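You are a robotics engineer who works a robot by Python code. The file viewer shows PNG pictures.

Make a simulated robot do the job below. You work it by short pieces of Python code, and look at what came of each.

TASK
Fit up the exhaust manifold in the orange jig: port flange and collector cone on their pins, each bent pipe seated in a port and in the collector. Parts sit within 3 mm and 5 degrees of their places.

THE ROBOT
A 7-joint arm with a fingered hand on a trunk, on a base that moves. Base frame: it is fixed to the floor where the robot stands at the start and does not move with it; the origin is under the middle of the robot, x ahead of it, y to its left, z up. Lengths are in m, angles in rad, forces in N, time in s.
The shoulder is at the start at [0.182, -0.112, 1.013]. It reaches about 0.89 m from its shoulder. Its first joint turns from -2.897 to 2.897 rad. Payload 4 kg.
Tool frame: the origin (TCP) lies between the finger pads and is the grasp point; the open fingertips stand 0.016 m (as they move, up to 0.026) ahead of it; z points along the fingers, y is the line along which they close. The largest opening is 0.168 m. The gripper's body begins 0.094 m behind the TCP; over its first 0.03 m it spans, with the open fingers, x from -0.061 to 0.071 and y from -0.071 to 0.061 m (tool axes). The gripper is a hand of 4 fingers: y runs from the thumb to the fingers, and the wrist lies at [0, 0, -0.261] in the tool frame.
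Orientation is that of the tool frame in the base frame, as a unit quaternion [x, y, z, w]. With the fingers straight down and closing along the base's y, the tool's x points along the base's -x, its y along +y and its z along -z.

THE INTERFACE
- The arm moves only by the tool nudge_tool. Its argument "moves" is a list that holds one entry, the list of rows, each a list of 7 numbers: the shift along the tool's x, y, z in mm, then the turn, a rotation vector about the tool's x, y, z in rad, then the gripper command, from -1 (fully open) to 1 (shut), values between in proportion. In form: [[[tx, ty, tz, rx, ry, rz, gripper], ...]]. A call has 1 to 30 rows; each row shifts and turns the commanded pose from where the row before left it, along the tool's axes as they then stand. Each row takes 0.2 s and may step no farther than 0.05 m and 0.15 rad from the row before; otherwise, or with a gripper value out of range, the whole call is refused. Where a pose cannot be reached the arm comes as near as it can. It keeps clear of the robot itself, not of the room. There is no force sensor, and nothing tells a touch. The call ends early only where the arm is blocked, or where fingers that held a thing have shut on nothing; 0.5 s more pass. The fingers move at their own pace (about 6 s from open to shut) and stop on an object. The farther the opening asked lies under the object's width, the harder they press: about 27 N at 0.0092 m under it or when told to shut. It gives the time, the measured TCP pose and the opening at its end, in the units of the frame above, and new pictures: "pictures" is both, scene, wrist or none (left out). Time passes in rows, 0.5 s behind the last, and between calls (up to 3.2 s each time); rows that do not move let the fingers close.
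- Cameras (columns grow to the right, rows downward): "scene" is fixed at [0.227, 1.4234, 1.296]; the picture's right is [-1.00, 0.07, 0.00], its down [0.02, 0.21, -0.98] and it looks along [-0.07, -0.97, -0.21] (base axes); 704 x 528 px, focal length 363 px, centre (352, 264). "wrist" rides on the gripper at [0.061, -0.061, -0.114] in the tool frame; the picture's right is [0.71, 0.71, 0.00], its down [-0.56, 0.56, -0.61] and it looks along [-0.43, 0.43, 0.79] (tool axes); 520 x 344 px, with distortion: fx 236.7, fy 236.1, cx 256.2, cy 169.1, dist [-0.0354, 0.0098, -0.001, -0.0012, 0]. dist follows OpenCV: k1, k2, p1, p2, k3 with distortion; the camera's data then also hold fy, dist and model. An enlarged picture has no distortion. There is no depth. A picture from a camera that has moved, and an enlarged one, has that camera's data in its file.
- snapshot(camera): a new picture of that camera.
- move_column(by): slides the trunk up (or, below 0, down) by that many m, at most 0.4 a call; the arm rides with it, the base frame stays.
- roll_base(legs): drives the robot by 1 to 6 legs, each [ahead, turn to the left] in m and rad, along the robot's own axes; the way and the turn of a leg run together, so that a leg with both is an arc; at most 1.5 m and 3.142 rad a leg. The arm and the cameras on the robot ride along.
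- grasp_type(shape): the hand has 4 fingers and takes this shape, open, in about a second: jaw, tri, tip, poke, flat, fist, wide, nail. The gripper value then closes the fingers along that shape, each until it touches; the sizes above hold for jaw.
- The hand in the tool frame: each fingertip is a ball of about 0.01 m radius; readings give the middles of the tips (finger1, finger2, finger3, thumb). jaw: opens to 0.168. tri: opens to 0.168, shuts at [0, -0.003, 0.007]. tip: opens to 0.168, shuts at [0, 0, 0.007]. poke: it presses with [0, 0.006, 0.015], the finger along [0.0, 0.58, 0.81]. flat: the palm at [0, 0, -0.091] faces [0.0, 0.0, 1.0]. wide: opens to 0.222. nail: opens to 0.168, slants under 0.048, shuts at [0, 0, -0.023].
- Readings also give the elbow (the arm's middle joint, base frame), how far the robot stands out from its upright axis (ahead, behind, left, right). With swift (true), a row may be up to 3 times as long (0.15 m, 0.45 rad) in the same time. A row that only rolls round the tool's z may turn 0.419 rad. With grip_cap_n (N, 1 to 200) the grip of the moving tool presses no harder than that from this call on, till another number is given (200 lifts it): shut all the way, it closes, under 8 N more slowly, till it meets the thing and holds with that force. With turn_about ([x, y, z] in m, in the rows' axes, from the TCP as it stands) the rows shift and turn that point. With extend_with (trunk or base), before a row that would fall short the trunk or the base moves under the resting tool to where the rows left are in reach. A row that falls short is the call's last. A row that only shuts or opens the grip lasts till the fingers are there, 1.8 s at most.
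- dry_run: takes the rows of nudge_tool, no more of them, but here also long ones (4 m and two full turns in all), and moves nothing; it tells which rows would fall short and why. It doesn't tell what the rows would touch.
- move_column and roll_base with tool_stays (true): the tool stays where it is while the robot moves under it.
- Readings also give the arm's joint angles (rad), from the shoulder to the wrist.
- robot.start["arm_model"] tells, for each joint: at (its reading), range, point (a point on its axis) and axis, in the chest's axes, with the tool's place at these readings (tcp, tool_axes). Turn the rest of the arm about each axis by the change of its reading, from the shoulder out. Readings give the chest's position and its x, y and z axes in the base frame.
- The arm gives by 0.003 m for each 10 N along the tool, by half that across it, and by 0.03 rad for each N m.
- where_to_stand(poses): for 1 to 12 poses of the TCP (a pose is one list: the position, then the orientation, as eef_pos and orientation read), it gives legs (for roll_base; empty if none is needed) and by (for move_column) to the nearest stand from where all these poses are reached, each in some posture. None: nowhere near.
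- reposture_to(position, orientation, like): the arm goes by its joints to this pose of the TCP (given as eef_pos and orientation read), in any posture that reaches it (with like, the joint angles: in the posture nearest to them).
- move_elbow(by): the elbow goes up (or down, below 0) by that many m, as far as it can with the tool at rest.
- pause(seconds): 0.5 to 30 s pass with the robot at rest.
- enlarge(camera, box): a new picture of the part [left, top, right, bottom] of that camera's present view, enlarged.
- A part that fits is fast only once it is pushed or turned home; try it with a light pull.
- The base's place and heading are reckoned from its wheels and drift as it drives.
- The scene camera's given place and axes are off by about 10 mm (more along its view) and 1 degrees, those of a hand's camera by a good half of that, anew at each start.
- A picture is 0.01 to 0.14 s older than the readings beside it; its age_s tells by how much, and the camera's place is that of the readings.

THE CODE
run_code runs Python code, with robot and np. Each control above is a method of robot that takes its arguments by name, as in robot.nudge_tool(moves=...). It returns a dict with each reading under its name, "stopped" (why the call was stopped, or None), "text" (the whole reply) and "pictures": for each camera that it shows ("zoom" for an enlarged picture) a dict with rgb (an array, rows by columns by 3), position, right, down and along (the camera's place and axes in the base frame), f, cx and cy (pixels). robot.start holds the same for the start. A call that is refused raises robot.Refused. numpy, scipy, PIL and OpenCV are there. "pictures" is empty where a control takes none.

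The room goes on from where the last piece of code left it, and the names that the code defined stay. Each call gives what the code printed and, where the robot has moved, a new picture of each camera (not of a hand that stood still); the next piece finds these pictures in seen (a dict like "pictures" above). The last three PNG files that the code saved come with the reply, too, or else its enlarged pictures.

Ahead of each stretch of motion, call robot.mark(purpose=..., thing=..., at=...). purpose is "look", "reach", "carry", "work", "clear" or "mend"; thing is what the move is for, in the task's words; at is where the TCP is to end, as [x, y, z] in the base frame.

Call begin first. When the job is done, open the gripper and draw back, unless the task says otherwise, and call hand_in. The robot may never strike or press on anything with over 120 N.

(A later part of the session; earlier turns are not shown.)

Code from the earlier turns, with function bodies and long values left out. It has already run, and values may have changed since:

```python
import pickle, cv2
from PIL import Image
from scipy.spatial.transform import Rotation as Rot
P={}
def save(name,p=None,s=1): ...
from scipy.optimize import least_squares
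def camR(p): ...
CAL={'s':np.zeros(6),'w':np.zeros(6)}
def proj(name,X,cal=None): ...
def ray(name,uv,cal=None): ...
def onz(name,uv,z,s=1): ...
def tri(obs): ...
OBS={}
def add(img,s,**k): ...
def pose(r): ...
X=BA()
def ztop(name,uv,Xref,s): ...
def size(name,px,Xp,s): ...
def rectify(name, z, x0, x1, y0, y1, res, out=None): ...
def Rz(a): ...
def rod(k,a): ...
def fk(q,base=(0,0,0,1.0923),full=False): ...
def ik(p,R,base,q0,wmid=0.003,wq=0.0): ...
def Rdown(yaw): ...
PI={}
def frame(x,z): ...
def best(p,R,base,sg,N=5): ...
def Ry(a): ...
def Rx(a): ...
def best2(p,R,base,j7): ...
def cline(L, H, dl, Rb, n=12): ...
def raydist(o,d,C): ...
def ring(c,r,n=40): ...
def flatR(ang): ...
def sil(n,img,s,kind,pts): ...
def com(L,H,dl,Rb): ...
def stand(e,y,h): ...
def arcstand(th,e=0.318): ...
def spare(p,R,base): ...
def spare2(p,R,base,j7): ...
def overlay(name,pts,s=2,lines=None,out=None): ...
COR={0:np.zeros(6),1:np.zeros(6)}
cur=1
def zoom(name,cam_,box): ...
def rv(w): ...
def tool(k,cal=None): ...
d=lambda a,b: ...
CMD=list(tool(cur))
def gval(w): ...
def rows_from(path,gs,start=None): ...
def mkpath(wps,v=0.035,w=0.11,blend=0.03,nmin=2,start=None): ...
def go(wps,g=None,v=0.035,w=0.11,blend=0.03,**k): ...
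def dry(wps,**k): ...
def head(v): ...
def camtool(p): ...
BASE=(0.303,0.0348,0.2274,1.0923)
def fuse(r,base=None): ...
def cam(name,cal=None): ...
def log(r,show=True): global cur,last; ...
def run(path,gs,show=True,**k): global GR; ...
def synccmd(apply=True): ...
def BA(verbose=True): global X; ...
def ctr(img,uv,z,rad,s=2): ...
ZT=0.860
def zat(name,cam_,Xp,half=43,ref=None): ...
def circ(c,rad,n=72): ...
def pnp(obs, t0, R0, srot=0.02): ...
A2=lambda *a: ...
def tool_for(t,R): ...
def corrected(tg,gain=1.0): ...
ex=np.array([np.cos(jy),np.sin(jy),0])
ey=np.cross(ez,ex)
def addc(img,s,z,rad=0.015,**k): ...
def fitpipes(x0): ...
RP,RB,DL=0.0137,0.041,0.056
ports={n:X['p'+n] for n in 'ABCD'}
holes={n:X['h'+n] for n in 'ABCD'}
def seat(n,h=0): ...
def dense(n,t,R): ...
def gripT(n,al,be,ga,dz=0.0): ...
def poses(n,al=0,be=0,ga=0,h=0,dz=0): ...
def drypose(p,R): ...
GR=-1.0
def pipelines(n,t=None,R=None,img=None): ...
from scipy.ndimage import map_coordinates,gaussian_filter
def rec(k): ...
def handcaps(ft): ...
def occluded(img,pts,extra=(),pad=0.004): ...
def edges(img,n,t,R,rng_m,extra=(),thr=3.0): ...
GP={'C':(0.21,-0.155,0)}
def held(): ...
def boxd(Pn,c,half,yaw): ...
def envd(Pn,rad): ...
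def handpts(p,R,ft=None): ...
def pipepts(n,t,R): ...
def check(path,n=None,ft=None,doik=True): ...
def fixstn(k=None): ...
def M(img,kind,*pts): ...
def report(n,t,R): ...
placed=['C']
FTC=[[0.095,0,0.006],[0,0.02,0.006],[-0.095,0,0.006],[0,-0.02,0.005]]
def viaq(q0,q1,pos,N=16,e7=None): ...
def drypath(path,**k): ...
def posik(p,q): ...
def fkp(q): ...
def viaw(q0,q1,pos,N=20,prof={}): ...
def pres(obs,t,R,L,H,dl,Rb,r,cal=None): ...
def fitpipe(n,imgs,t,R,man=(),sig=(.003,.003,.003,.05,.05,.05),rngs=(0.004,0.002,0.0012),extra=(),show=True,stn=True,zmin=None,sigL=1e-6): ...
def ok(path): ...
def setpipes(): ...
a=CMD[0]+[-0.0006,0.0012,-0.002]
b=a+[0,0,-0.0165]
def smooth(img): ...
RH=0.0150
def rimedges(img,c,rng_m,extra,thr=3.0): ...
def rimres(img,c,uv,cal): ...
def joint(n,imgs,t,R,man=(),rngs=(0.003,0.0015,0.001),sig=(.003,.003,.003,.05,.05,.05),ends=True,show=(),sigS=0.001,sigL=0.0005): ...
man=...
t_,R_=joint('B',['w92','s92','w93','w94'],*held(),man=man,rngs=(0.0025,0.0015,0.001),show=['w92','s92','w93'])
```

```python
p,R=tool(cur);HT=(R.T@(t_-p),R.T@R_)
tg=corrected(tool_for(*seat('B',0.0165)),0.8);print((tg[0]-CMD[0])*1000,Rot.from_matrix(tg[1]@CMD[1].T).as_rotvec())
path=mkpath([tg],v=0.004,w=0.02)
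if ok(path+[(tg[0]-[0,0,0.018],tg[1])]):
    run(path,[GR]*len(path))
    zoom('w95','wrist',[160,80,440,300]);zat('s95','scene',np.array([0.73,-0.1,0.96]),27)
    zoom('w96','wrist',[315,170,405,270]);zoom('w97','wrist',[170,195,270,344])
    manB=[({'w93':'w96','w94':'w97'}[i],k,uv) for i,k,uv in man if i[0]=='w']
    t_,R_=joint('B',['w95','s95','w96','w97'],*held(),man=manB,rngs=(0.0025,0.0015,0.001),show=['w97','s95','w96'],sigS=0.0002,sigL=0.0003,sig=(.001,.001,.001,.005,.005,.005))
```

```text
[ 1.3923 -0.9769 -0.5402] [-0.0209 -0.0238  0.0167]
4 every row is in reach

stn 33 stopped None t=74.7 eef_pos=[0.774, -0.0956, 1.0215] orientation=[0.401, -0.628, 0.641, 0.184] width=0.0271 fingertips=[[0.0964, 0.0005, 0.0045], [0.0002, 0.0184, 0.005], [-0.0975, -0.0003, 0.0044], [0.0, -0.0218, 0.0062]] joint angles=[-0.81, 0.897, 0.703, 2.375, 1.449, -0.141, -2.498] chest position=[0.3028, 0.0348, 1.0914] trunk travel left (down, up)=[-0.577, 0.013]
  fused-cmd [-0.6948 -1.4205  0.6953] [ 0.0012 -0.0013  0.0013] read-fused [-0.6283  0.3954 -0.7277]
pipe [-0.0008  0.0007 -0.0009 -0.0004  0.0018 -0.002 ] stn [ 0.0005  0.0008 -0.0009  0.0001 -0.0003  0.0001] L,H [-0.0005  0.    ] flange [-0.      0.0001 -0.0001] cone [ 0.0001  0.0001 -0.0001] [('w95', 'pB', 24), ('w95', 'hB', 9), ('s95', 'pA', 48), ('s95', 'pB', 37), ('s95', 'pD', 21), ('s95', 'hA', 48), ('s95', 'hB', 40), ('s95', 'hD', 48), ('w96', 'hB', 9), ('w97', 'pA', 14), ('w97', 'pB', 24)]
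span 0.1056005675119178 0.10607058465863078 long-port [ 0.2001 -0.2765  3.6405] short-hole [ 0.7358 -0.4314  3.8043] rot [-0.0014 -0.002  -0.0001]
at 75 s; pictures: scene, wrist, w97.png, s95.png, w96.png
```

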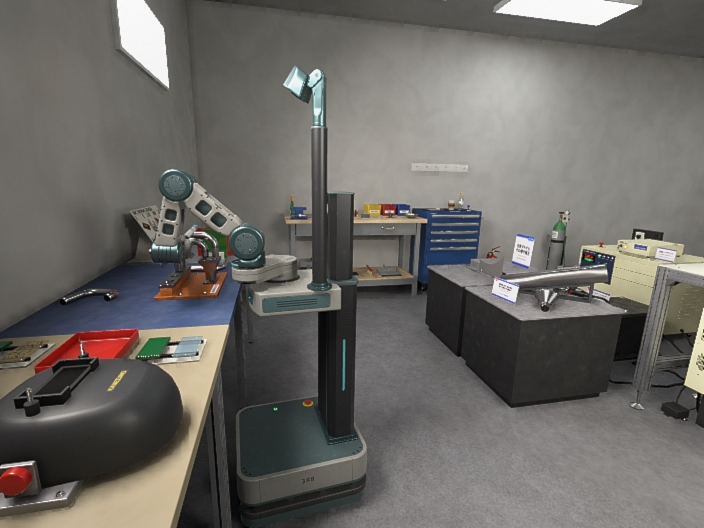

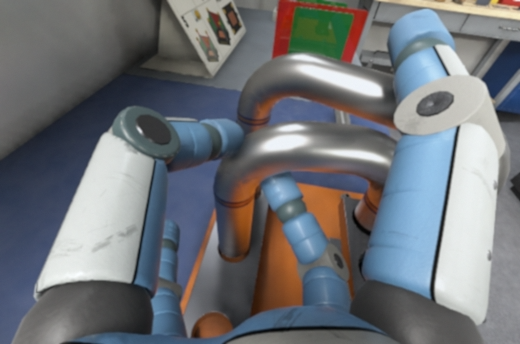

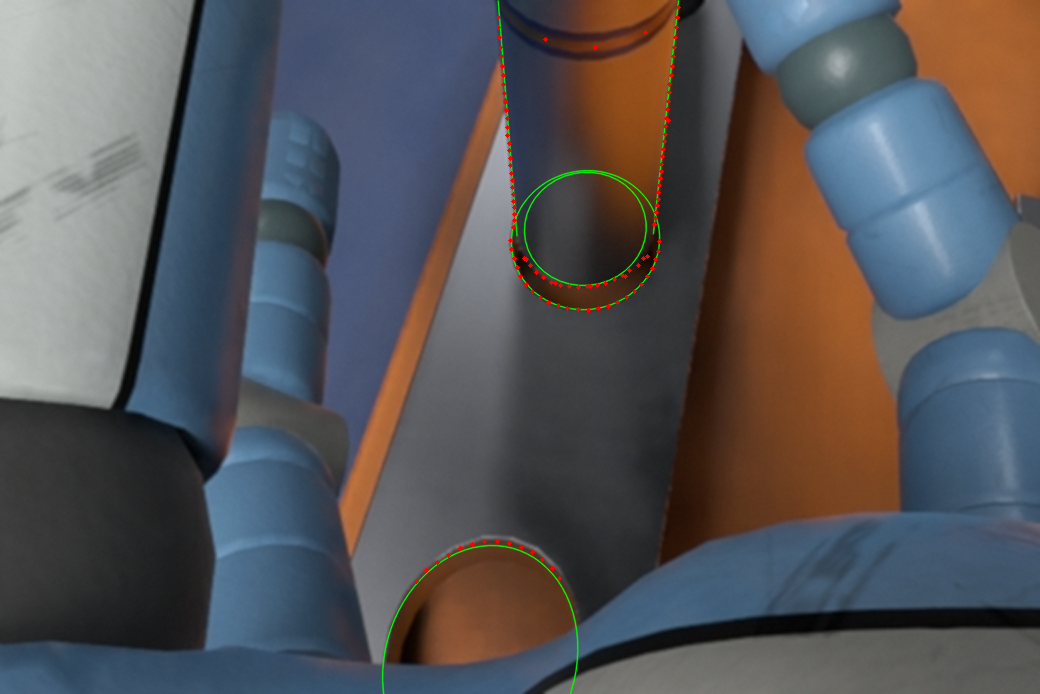

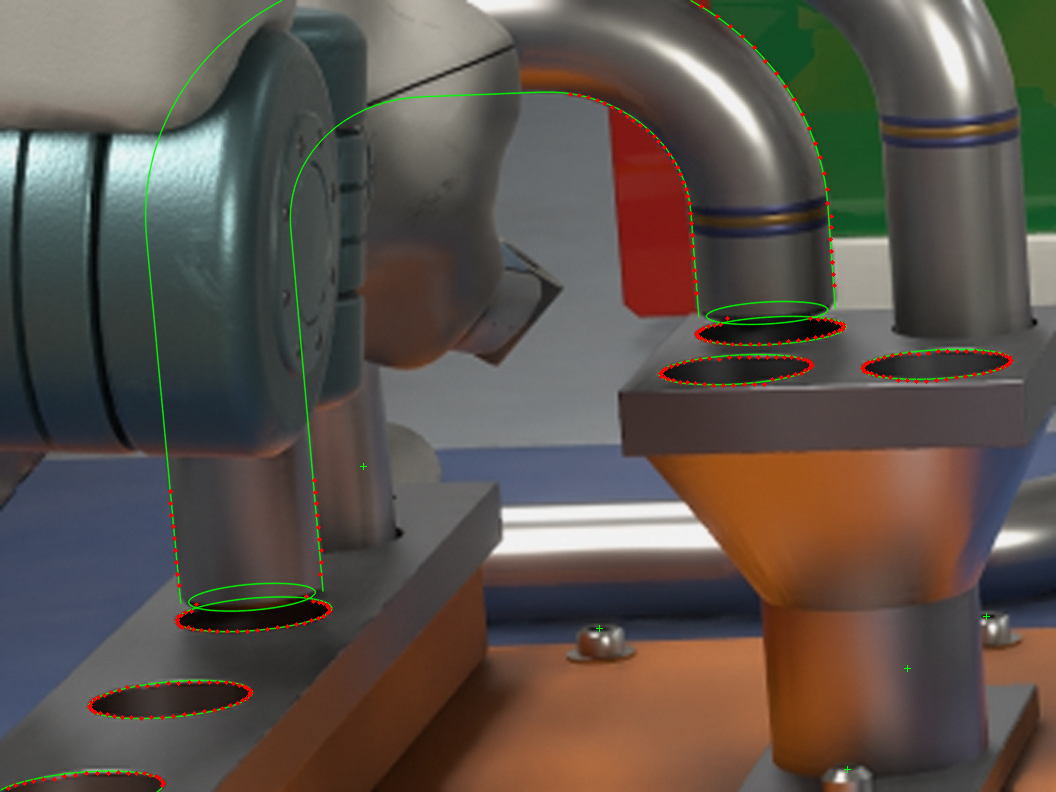

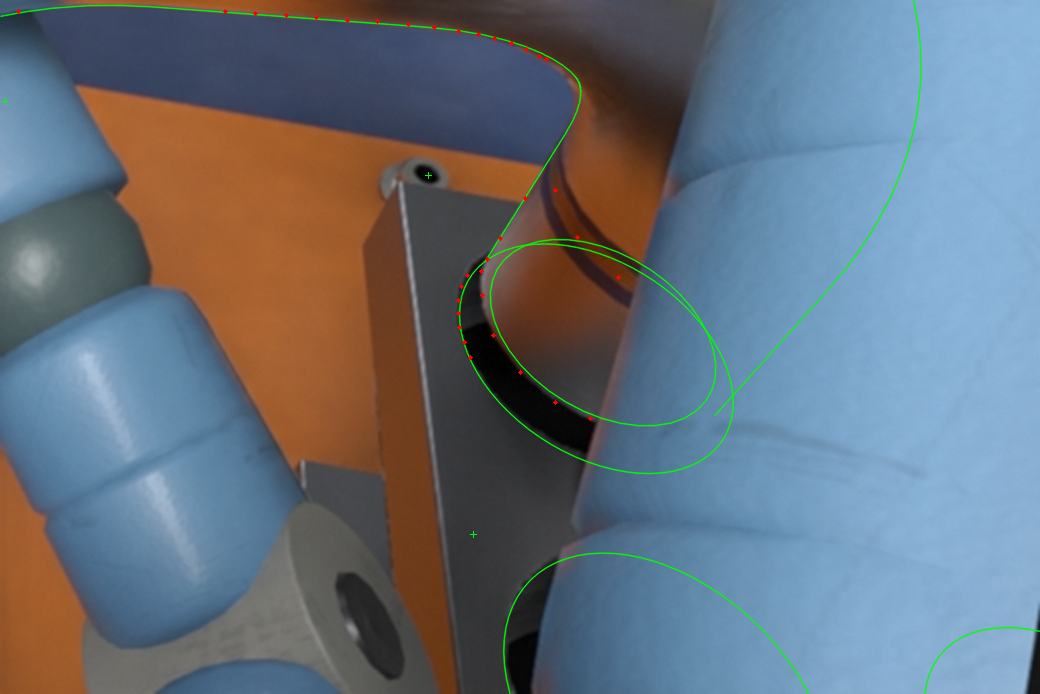

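```python
robot.mark(purpose='carry',thing='bent pipe (right inner)',at=[float(v) for v in CMD[0]+[-0.0008,0.0004,-0.018]])
a=CMD[0]+[-0.0008,0.0004,-0.0015];b=a+[0,0,-0.0055]
go([(a,CMD[1]),(b,CMD[1])],v=0.003,blend=0.0005)
zoom('w98','wrist',[160,80,440,300]);zat('s98','scene',np.array([0.73,-0.1,0.96]),27);zoom('w99','wrist',[315,170,405,270])
for i in ('w98','s98','w99'): save(i,s=2 if i[0]=='w' else 1.5)
```

```text
stn 34 stopped None t=75.9 eef_pos=[0.7729, -0.0963, 1.0155] orientation=[0.401, -0.628, 0.64, 0.185] width=0.0271 fingertips=[[0.0964, 0.0005, 0.0045], [0.0002, 0.0184, 0.005], [-0.0975, -0.0003, 0.0044], [-0.0002, -0.0211, 0.0057]] joint angles=[-0.813, 0.899, 0.737, 2.37, 1.454, -0.143, -2.471] chest position=[0.3029, 0.0347, 1.0914] trunk travel left (down, up)=[-0.577, 0.013]
  fused-cmd [-0.8783 -1.6886  0.4305] [0.0002 0.0007 0.0007] read-fused [-0.7449 -0.4366  0.5372]
at 76 s; pictures: scene, wrist, w98.png, s98.png, w99.png
```

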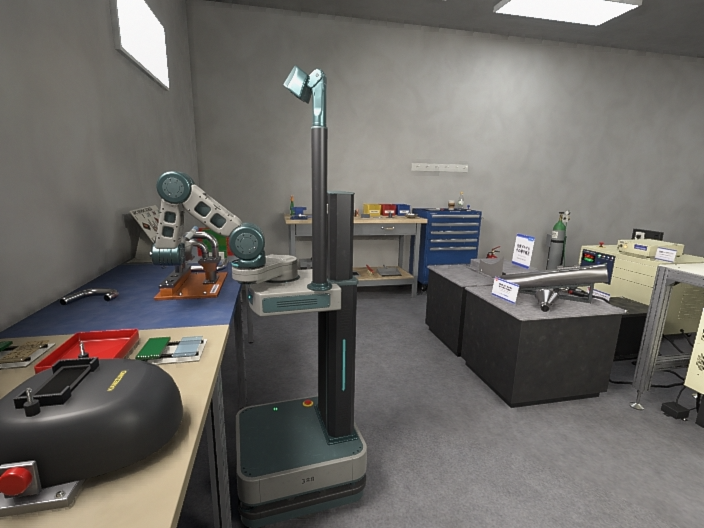

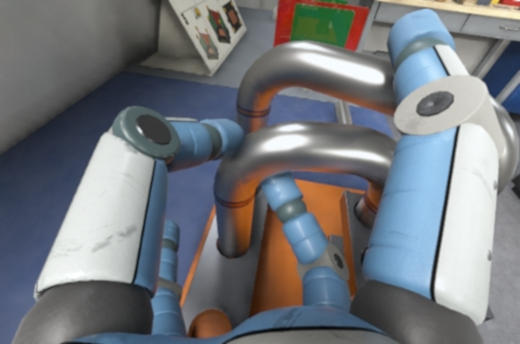

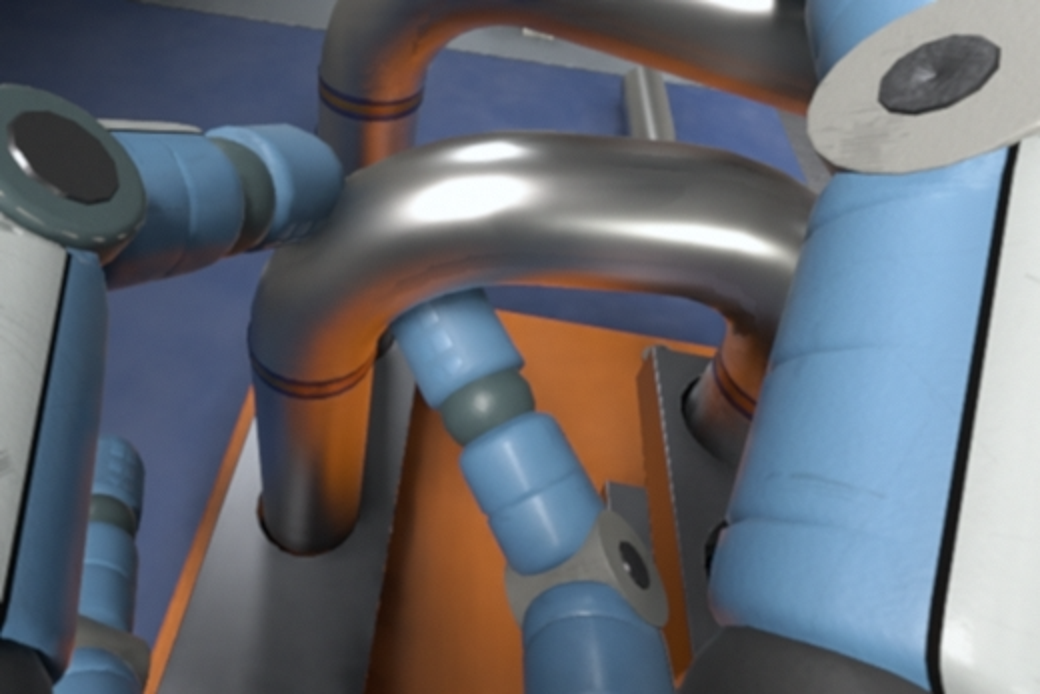

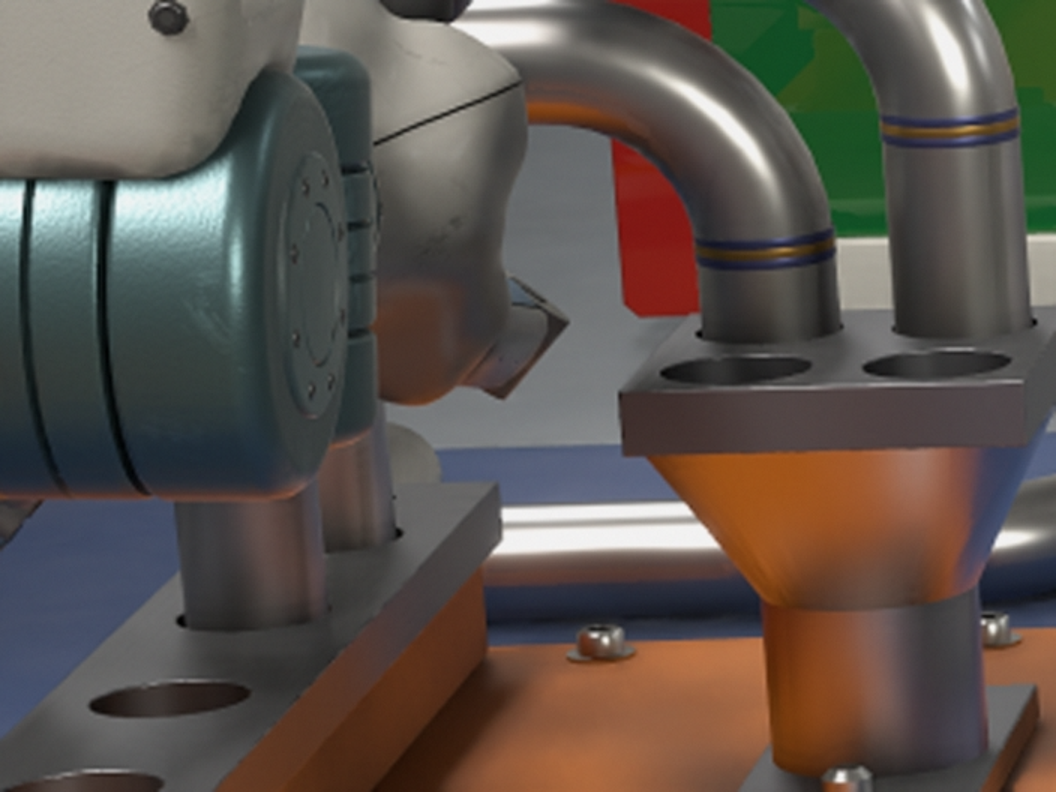

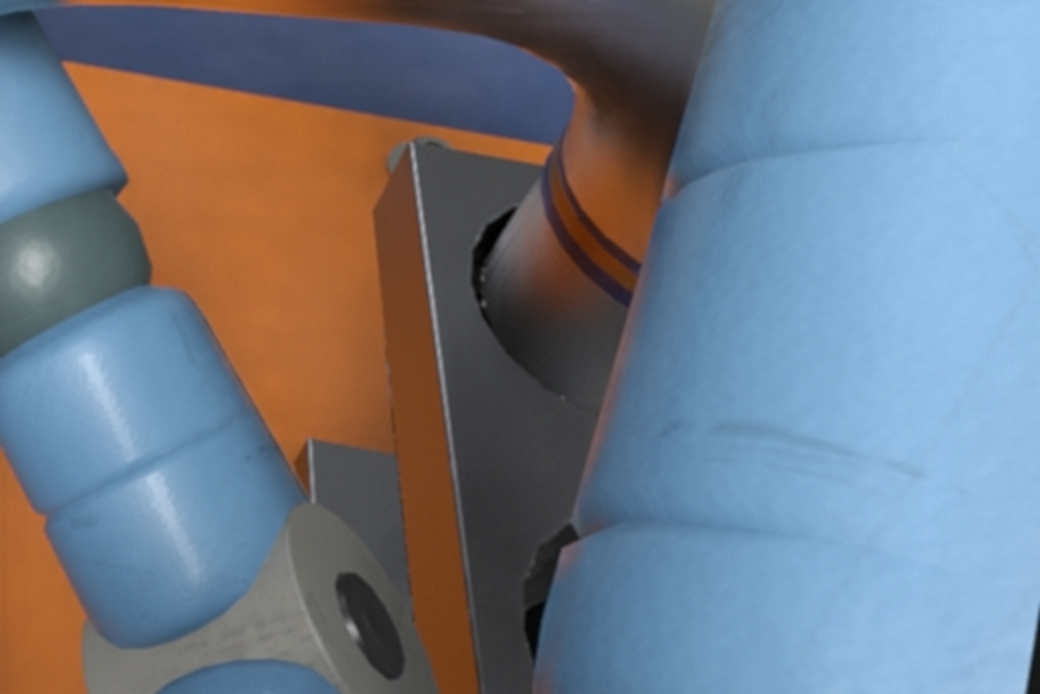

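```python
p,R=tool(cur-1);HT=(R.T@(t_-p),R.T@R_)
go([(CMD[0]+[0.0002,0,-0.0115],CMD[1])],v=0.004)
report('B',*held())
zoom('w100','wrist',[160,80,440,300]);zat('s100','scene',np.array([0.73,-0.1,0.98]),36)
t_,R_=fitpipe('B',['w100','s100'],*held(),rngs=(0.003,0.001),sig=(.001,.001,.001,.01,.01,.01),zmin=1);report('B',t_,R_)
FTO=[[0.124,0,-0.013],[0,0.032,0.007],[-0.124,0,-0.013],[0,-0.032,0.006]]
print(envd(*handpts(*tool(cur),FTO)))
```

```text
stn 35 stopped None t=77.2 eef_pos=[0.7732, -0.0949, 1.0028] orientation=[0.401, -0.627, 0.642, 0.184] width=0.0271 fingertips=[[0.0964, 0.0005, 0.0045], [0.0002, 0.0184, 0.005], [-0.0975, -0.0003, 0.0044], [0.0004, -0.0222, 0.0062]] joint angles=[-0.813, 0.899, 0.785, 2.358, 1.461, -0.147, -2.433] chest position=[0.3026, 0.0347, 1.0915] trunk travel left (down, up)=[-0.577, 0.013]
  fused-cmd [-1.009  -1.4991  1.0859] [-0.0015 -0.0014  0.0011] read-fused [-0.5142  0.7739 -1.3182]
long end off [-1.0015 -0.9436  0.1155] short end off [-0.914  -1.0434  0.2248] rot(pipe axes) [ 0.0012 -0.0018 -0.001 ]
fit B [-0.0008  0.0005 -0.0003 -0.0077  0.0016 -0.0006  0.0008  0.0003 -0.0009 -0.     -0.0001 -0.     -0.     -0.    ] sd [0.0002 0.0002 0.0007 0.008  0.0069 0.0032] n 196 med 0.16646122919897027
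long end off [-0.6436  0.3633 -0.3859] short end off [-0.4543  0.0174 -0.2147] rot(pipe axes) [-0.0065 -0.0002 -0.0016]
(0.0053, 'cone')
at 77 s; pictures: scene, wrist, w100.png, s100.png
```

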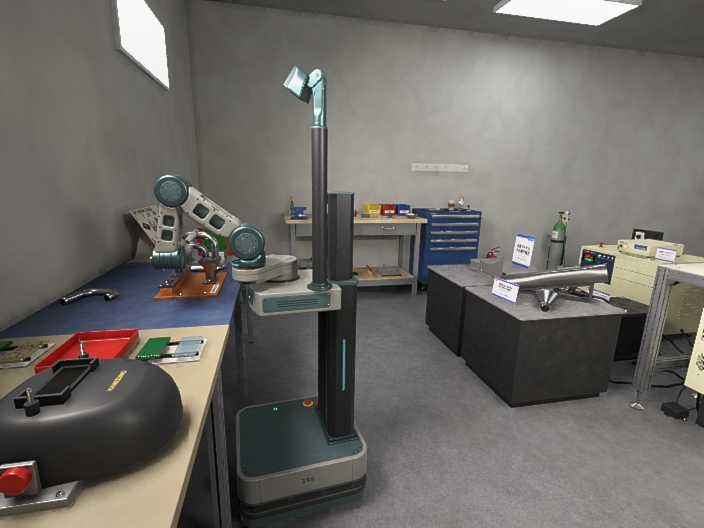

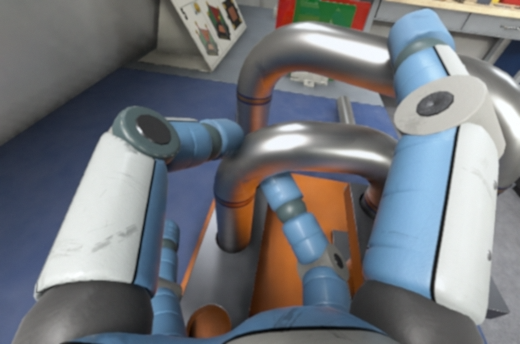

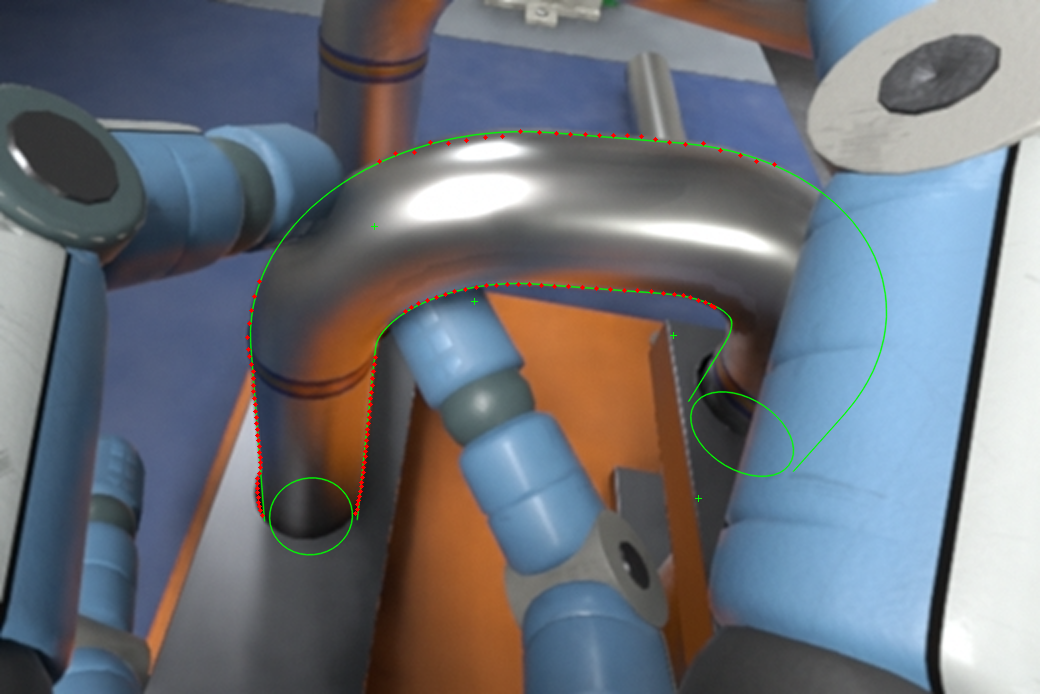

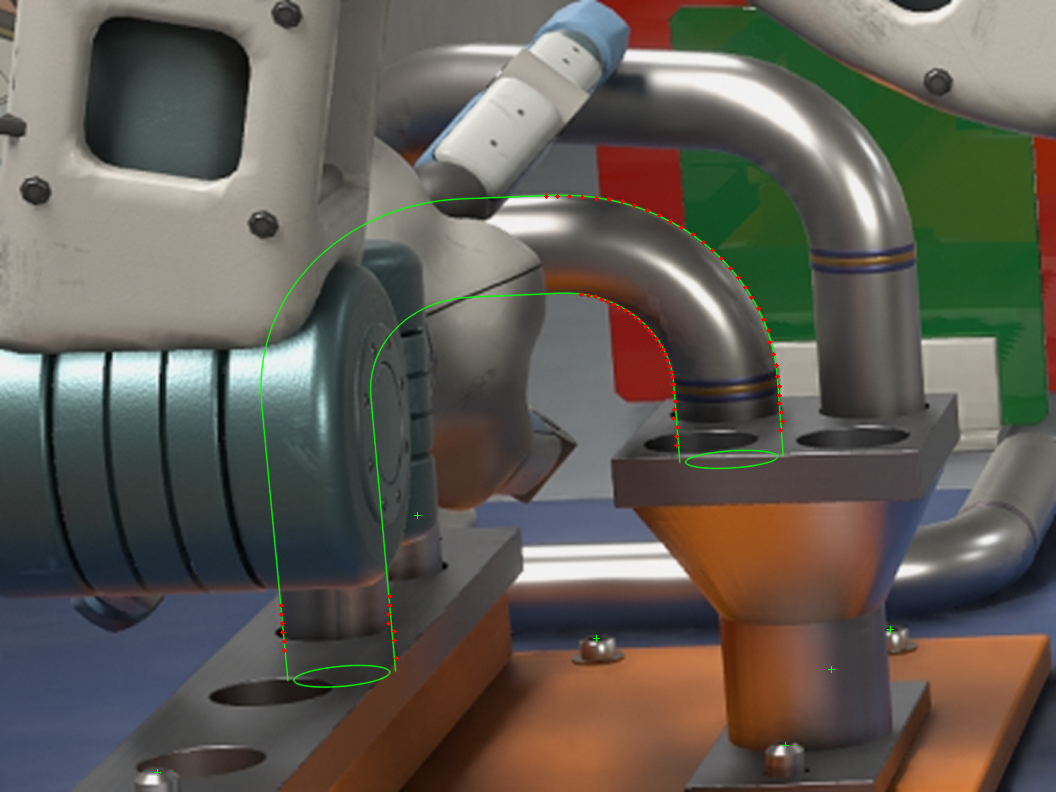

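```python
robot.mark(purpose='clear',thing='bent pipe (right inner)',at=[float(v) for v in CMD[0]-CMD[1][:,2]*0.04])
run([tuple(CMD)],[gval(0.041)])
placed=['C','B']
for im,uvs in (('w21',[(130,660),(600,657),(1000,655)]),('w36',[(450,590),(560,591),(700,593)]),('w30',[(420,543),(580,544)]),('w10',[(280,368),(500,511)]),('w85',[(20,322),(240,165)])):
    print(im,[(round(float(onz(im,uv,ZT,2)@ex),4),round(float(onz(im,uv,ZT,2)@ey),3)) for uv in uvs])
zat('s101','scene',np.array([1.15,0.1,0.88]),44);save('s101',s=1.5)
zoom('s102','scene',[0,0,300,330]);save('s102',s=1.5)
```

```text
stn 36 stopped None t=78.5 eef_pos=[0.7743, -0.0938, 1.0022] orientation=[0.402, -0.627, 0.641, 0.185] width=0.0427 fingertips=[[0.1228, 0.0003, -0.0112], [-0.0004, 0.0286, 0.0064], [-0.1223, -0.0003, -0.0114], [-0.0007, -0.0306, 0.0061]] joint angles=[-0.813, 0.897, 0.789, 2.358, 1.459, -0.145, -2.433] chest position=[0.3027, 0.0347, 1.0914] trunk travel left (down, up)=[-0.577, 0.013]
  fused-cmd [-1.0213 -0.8545 -0.4783] [-0.0002  0.0028  0.0011] read-fused [ 0.5981  1.2294 -0.354 ]
w21 [(1.1459, -0.16), (1.1455, -0.035), (1.1453, 0.07)]
w36 [(1.1381, -0.216), (1.1401, -0.111), (1.1444, 0.024)]
w30 [(1.141, -0.237), (1.1424, -0.088)]
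w10 [(1.1481, -0.147), (1.1403, 0.275)]
w85 [(1.1355, -0.264), (1.1342, -0.55)]
at 79 s; pictures: scene, wrist, s101.png, s102.png
```

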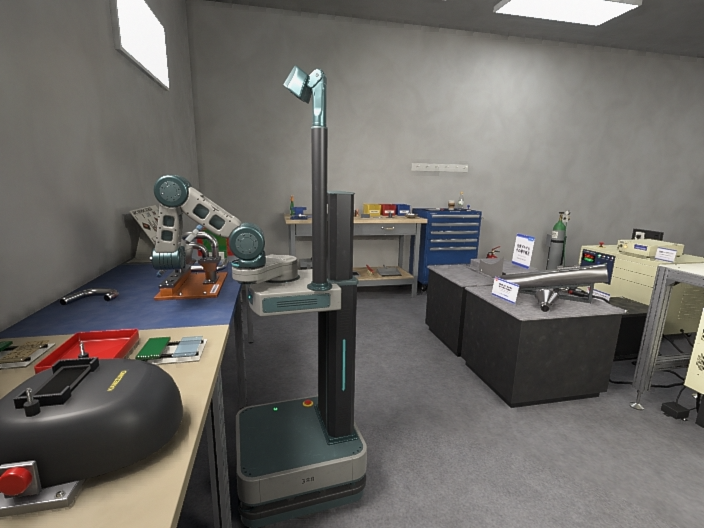

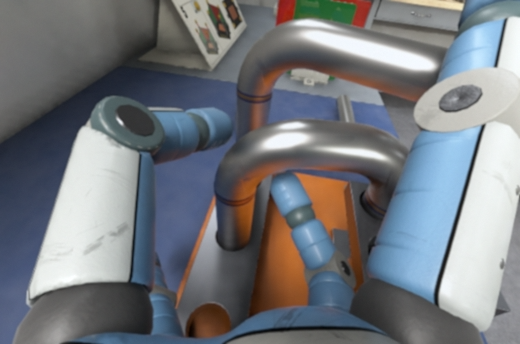

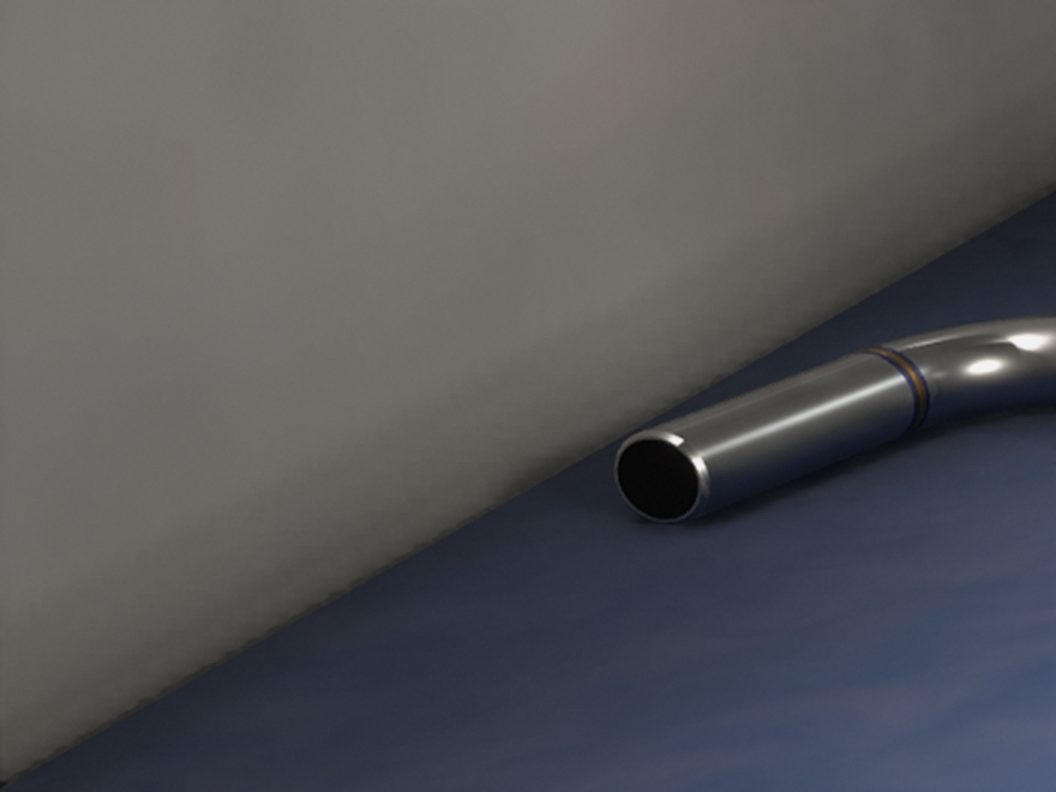

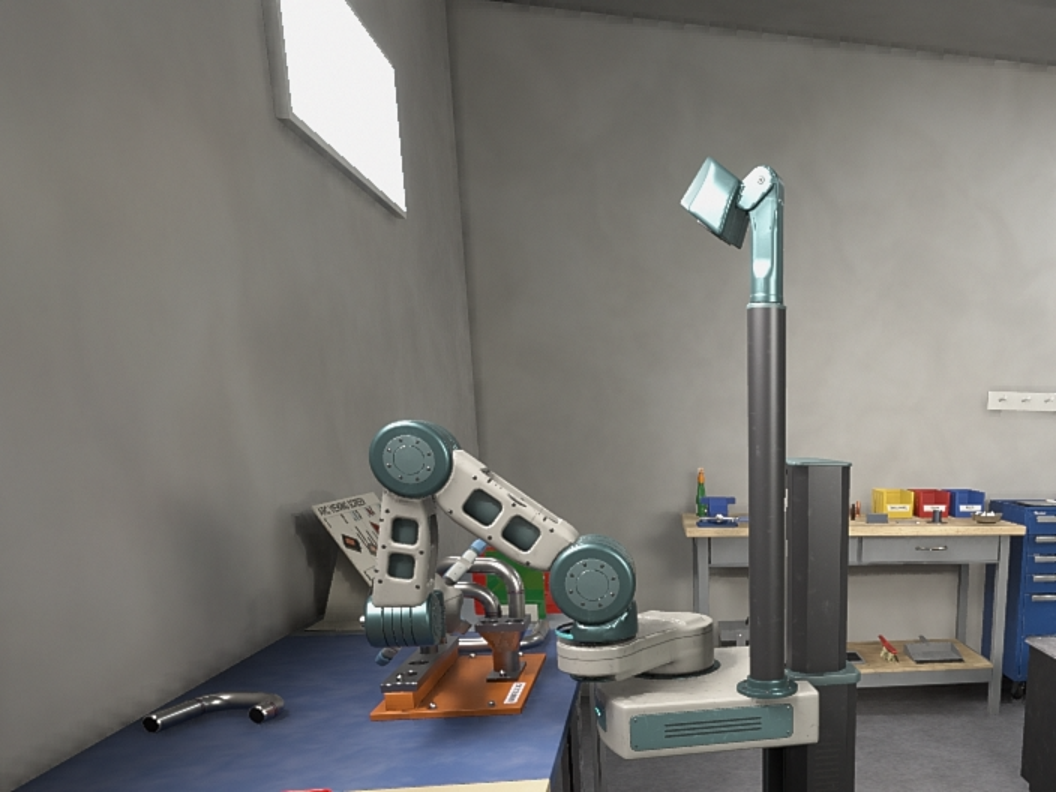

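```python
jc=(X['fp1']+X['fp2'])/2;cc=(X['cp1']+X['cp2'])/2
NP={n:jc+ey*k*0.06985 for n,k in zip('CBAD',(-1.5,-.5,.5,1.5))};NH={n:cc+0.01995*(i*ex+j*ey) for n,(i,j) in zip('CBAD',((-1,-1),(1,-1),(1,1),(-1,1)))}
for n in 'CBAD': print(n,'nominal',np.linalg.norm((NP[n]-NH[n])[:2]),'now',np.linalg.norm((ports[n]-holes[n])[:2]),'pipe',PI[n]['L'],(ports[n]-NP[n])[:2]*1000,(holes[n]-NH[n])[:2]*1000)
PI['A']['cu']=0.049;GP['A']=(0.15,0,0);ontable=['D']
pp,Rp,pq,Rq=poses('A',*GP['A'])
print([envd(*handpts(a,b,f)) for a,b in((pp+[0,0,.02],Rp),(pq,Rq)) for f in(FTO,FTC)],ik(pq,Rq,BASE,np.array([-1.6,1.7,.7,2,1.3,0,-1.8]),wmid=0.005));ontable=['A','D']
back=(CMD[0]-CMD[1][:,2]*0.04+[0.004,0,0.002],Rz(0.06)@rv([0.06,0.015,0])@CMD[1])
q0=ik(*back,BASE,np.array(last['joint angles']),wq=0.003)[0]
hov=(pp+[-0.012,0,0.05],Rp);q1=ik(*hov,BASE,np.array([0,.3,.8,1.2,0,1,-1.3]),wq=0.002)[0];print(q0,q1)
wps=[back]+viaw(q0,q1,[(0,back[0]),(0.25,np.array([0.81,-0.005,1.045])),(0.6,np.array([0.915,0.035,1.015])),(1,hov[0])])+[hov]
path=mkpath(wps,v=0.028,w=0.13,blend=0.02);check(path,ft=FTO);ok(path)
```

```text
C nominal 0.15470916414790117 now 0.15486742391590466 pipe 0.1556209783042439 [-1.136   0.3989] [-1.0026  1.6515]
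B nominal 0.10599856800999928 now 0.10607058465863078 pipe 0.1056005675119178 [-0.4797 -0.0097] [-0.8664  1.11  ]
A nominal 0.11424075253462956 now 0.11383261160122454 pipe 0.11373692658968106 [-0.7701  1.167 ] [-0.2706  1.1279]
D nominal 0.18497923987576634 now 0.18528013725396178 pipe 0.18535323935581932 [-0.4433  1.4585] [-0.3471  0.9486]
[(0.0107, 'wall'), (0.0227, 'table'), (0.0165, 'setC'), (0.0073, 'setC')] (array([-1.7263,  1.7991,  0.6885,  2.177 ,  1.3081, -0.3244, -1.9197]), np.float64(0.00013575340698140118), np.float64(0.15797455534006288))
[-1.0273  1.0539  0.6812  2.3341  1.3799 -0.1224 -2.5674] [ 0.093   0.3225  0.7     1.2902 -0.3595  1.1323 -1.2818]
0 [ 0.772 -0.082  1.005] [-0.96  1.05  0.76  2.29  1.42 -0.16 -2.53] 0.0 hand (0.0047, 'cone') pipe 
1 [ 0.769 -0.061  1.009] [-1.09  1.15  0.7   2.27  1.37 -0.15 -2.62] 0.0 hand (0.0163, 'cone') pipe 
2 [ 0.771 -0.05   1.016] [-1.16  1.21  0.63  2.23  1.31 -0.11 -2.63] 0.0 hand (0.0261, 'setB') pipe 
3 [ 0.775 -0.043  1.022] [-1.2   1.25  0.57  2.19  1.26 -0.07 -2.61] 0.0 hand (0.0304, 'setB') pipe 
4 [ 0.779 -0.036  1.028] [-1.22  1.28  0.5   2.16  1.2  -0.03 -2.58] 0.0 hand (0.0367, 'setB') pipe 
5 [ 0.784 -0.029  1.033] [-1.23  1.3   0.44  2.14  1.14  0.01 -2.55] 0.0 hand (0.0403, 'setC') pipe 
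6 [ 0.79  -0.023  1.038] [-1.24  1.31  0.39  2.12  1.08  0.05 -2.51] 0.0 hand (0.0421, 'setC') pipe 
7 [ 0.796 -0.017  1.041] [-1.23  1.32  0.34  2.1   1.02  0.09 -2.46] 0.0 hand (0.0468, 'setC') pipe 
8 [ 0.803 -0.01   1.044] [-1.22  1.33  0.29  2.08  0.95  0.14 -2.41] 0.0 hand (0.0477, 'setB') pipe 
9 [ 0.812 -0.004  1.045] [-1.2   1.34  0.25  2.06  0.87  0.18 -2.36] 0.0 hand (0.049, 'setB') pipe 
10 [0.822 0.002 1.044] [-1.17  1.34  0.22  2.03  0.79  0.24 -2.3 ] 0.0 hand (0.0545, 'setB') pipe 
11 [0.835 0.009 1.042] [-1.12  1.33  0.2   2.    0.71  0.3  -2.24] 0.0 hand (0.0544, 'cone') pipe 
12 [0.851 0.015 1.038] [-1.06  1.31  0.19  1.96  0.62  0.37 -2.17] 0.0 hand (0.0637, 'cone') pipe 
13 [0.87  0.022 1.032] [-0.99  1.28  0.2   1.9   0.52  0.45 -2.09] 0.0 hand (0.0722, 'flange') pipe 
14 [0.889 0.028 1.026] [-0.91  1.24  0.22  1.84  0.42  0.54 -2.01] 0.0 hand (0.0637, 'flange') pipe 
15 [0.908 0.033 1.018] [-0.82  1.2   0.26  1.77  0.31  0.64 -1.93] 0.0 hand (0.057, 'flange') pipe 
16 [0.926 0.037 1.009] [-0.72  1.15  0.31  1.69  0.2   0.74 -1.84] 0.0 hand (0.0532, 'flange') pipe 
17 [0.943 0.041 0.996] [-0.62  1.08  0.38  1.6   0.08  0.84 -1.74] 0.0 hand (0.0546, 'flange') pipe 
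18 [0.96  0.044 0.981] [-0.51  1.    0.47  1.49 -0.06  0.96 -1.62] 0.0 hand (0.0596, 'flange') pipe 
19 [0.976 0.046 0.961] [-0.37  0.88  0.6   1.35 -0.21  1.07 -1.5 ] 0.0 hand (0.0463, 'wall') pipe 
20 [0.99  0.047 0.941] [-0.24  0.75  0.72  1.21 -0.35  1.16 -1.37] 0.0 hand (0.03, 'wall') pipe 
21 [0.997 0.048 0.93 ] [-0.16  0.66  0.79  1.14 -0.42  1.2  -1.3 ] 0.0 hand (0.0226, 'wall') pipe 
22 every row is in reach
at 79 s; pictures: scene, wrist
```

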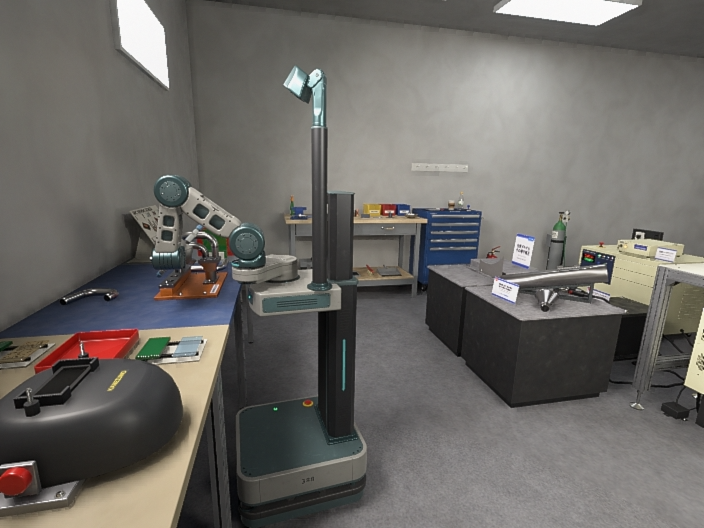

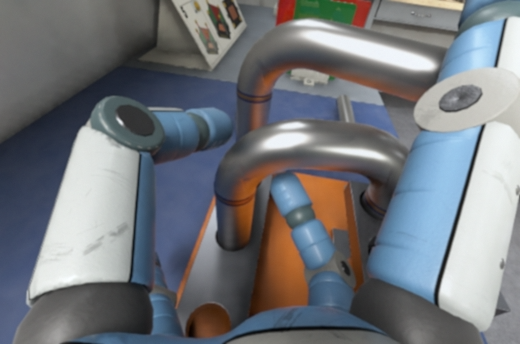

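```python
GP['A']=(0.15,0.04,0);pp,Rp,pq,Rq=poses('A',*GP['A'])
back=(CMD[0]-CMD[1][:,2]*0.04+[0.009,0,0.0],back[1])
q0=ik(*back,BASE,np.array(last['joint angles']),wq=0.003)[0]
hov=(pp+[-0.012,0,0.05],Rp);q1=ik(*hov,BASE,np.array([0,.3,.8,1.2,0,1,-1.3]),wq=0.002)[0]
wps=[back]+viaw(q0,q1,[(0,back[0]),(0.25,np.array([0.815,-0.005,1.04])),(0.6,np.array([0.915,0.035,1.012])),(1,hov[0])])+[hov]
path=mkpath(wps,v=0.028,w=0.13,blend=0.02);check(path[:4],ft=FTO,doik=False)
robot.mark(purpose='reach',thing='bent pipe (left inner)',at=[float(v) for v in pp])
if ok(path):
    run(path,[GR]*5+[gval(0.046)]*(len(path)-5))
    zoom('w110','wrist',[130,0,450,240]);zat('s110','scene',pp+[0.02,0.03,0.02],48)
    tA,RA=fitpipe('A',['w110','s110'],PI['A']['t'],PI['A']['R'],sig=(.003,.003,.0001,.0005,.0005,.03),sigL=0.001);print(tA,PI['A']['t'])
    zat('s111','scene',np.array([0.72,-0.1,0.98]),36);overlay('s111',{},s=1.5,lines=pipelines('C',*seat('C'),'s111')[:2]+pipelines('B',*seat('B'),'s111')[:2]+[circ(D_[k],.015) for k in 'AD' for D_ in(ports,holes)])
```

```text
0 [ 0.774 -0.082  1.004] [-0.81  0.9   0.79  2.36  1.46 -0.14 -2.43] 0 hand (0.0063, 'cone') pipe 
1 [ 0.773 -0.061  1.008] [-0.81  0.9   0.79  2.36  1.46 -0.14 -2.43] 0 hand (0.0177, 'setB') pipe 
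2 [ 0.776 -0.049  1.013] [-0.81  0.9   0.79  2.36  1.46 -0.14 -2.43] 0 hand (0.0239, 'setB') pipe 
3 [ 0.78  -0.042  1.019] [-0.81  0.9   0.79  2.36  1.46 -0.14 -2.43] 0 hand (0.0289, 'setB') pipe 
22 every row is in reach

stn 37 stopped None t=83.6 eef_pos=[0.9972, 0.0442, 0.9296] orientation=[0.078, 0.994, 0.074, -0.015] width=0.0474 fingertips=[[0.1247, -0.0001, -0.0131], [0.0, 0.0317, 0.0056], [-0.1236, -0.0004, -0.0116], [0.0, -0.0324, 0.0061]] joint angles=[-0.084, 0.574, 0.815, 1.094, -0.475, 1.257, -1.225] chest position=[0.3043, 0.0351, 1.0923] trunk travel left (down, up)=[-0.577, 0.013]
  fused-cmd [-0.239  -2.9748 -0.1981] [-0.0032  0.002  -0.0045] read-fused [ 0.4102 -0.3076 -0.3238]
fit A [ 0.0011  0.0002  0.0002  0.      0.0001  0.013  -0.001   0.002   0.0012  0.      0.0002  0.0002  0.0001  0.0001] sd [0.0005 0.0004 0.0001 0.0005 0.0005 0.0048] n 327 med 0.2570016791266297
[1.0562 0.0409 0.8735] [1.0574 0.0412 0.8737]
at 84 s; pictures: scene, wrist, w110.png, s110.png, s111.png
```

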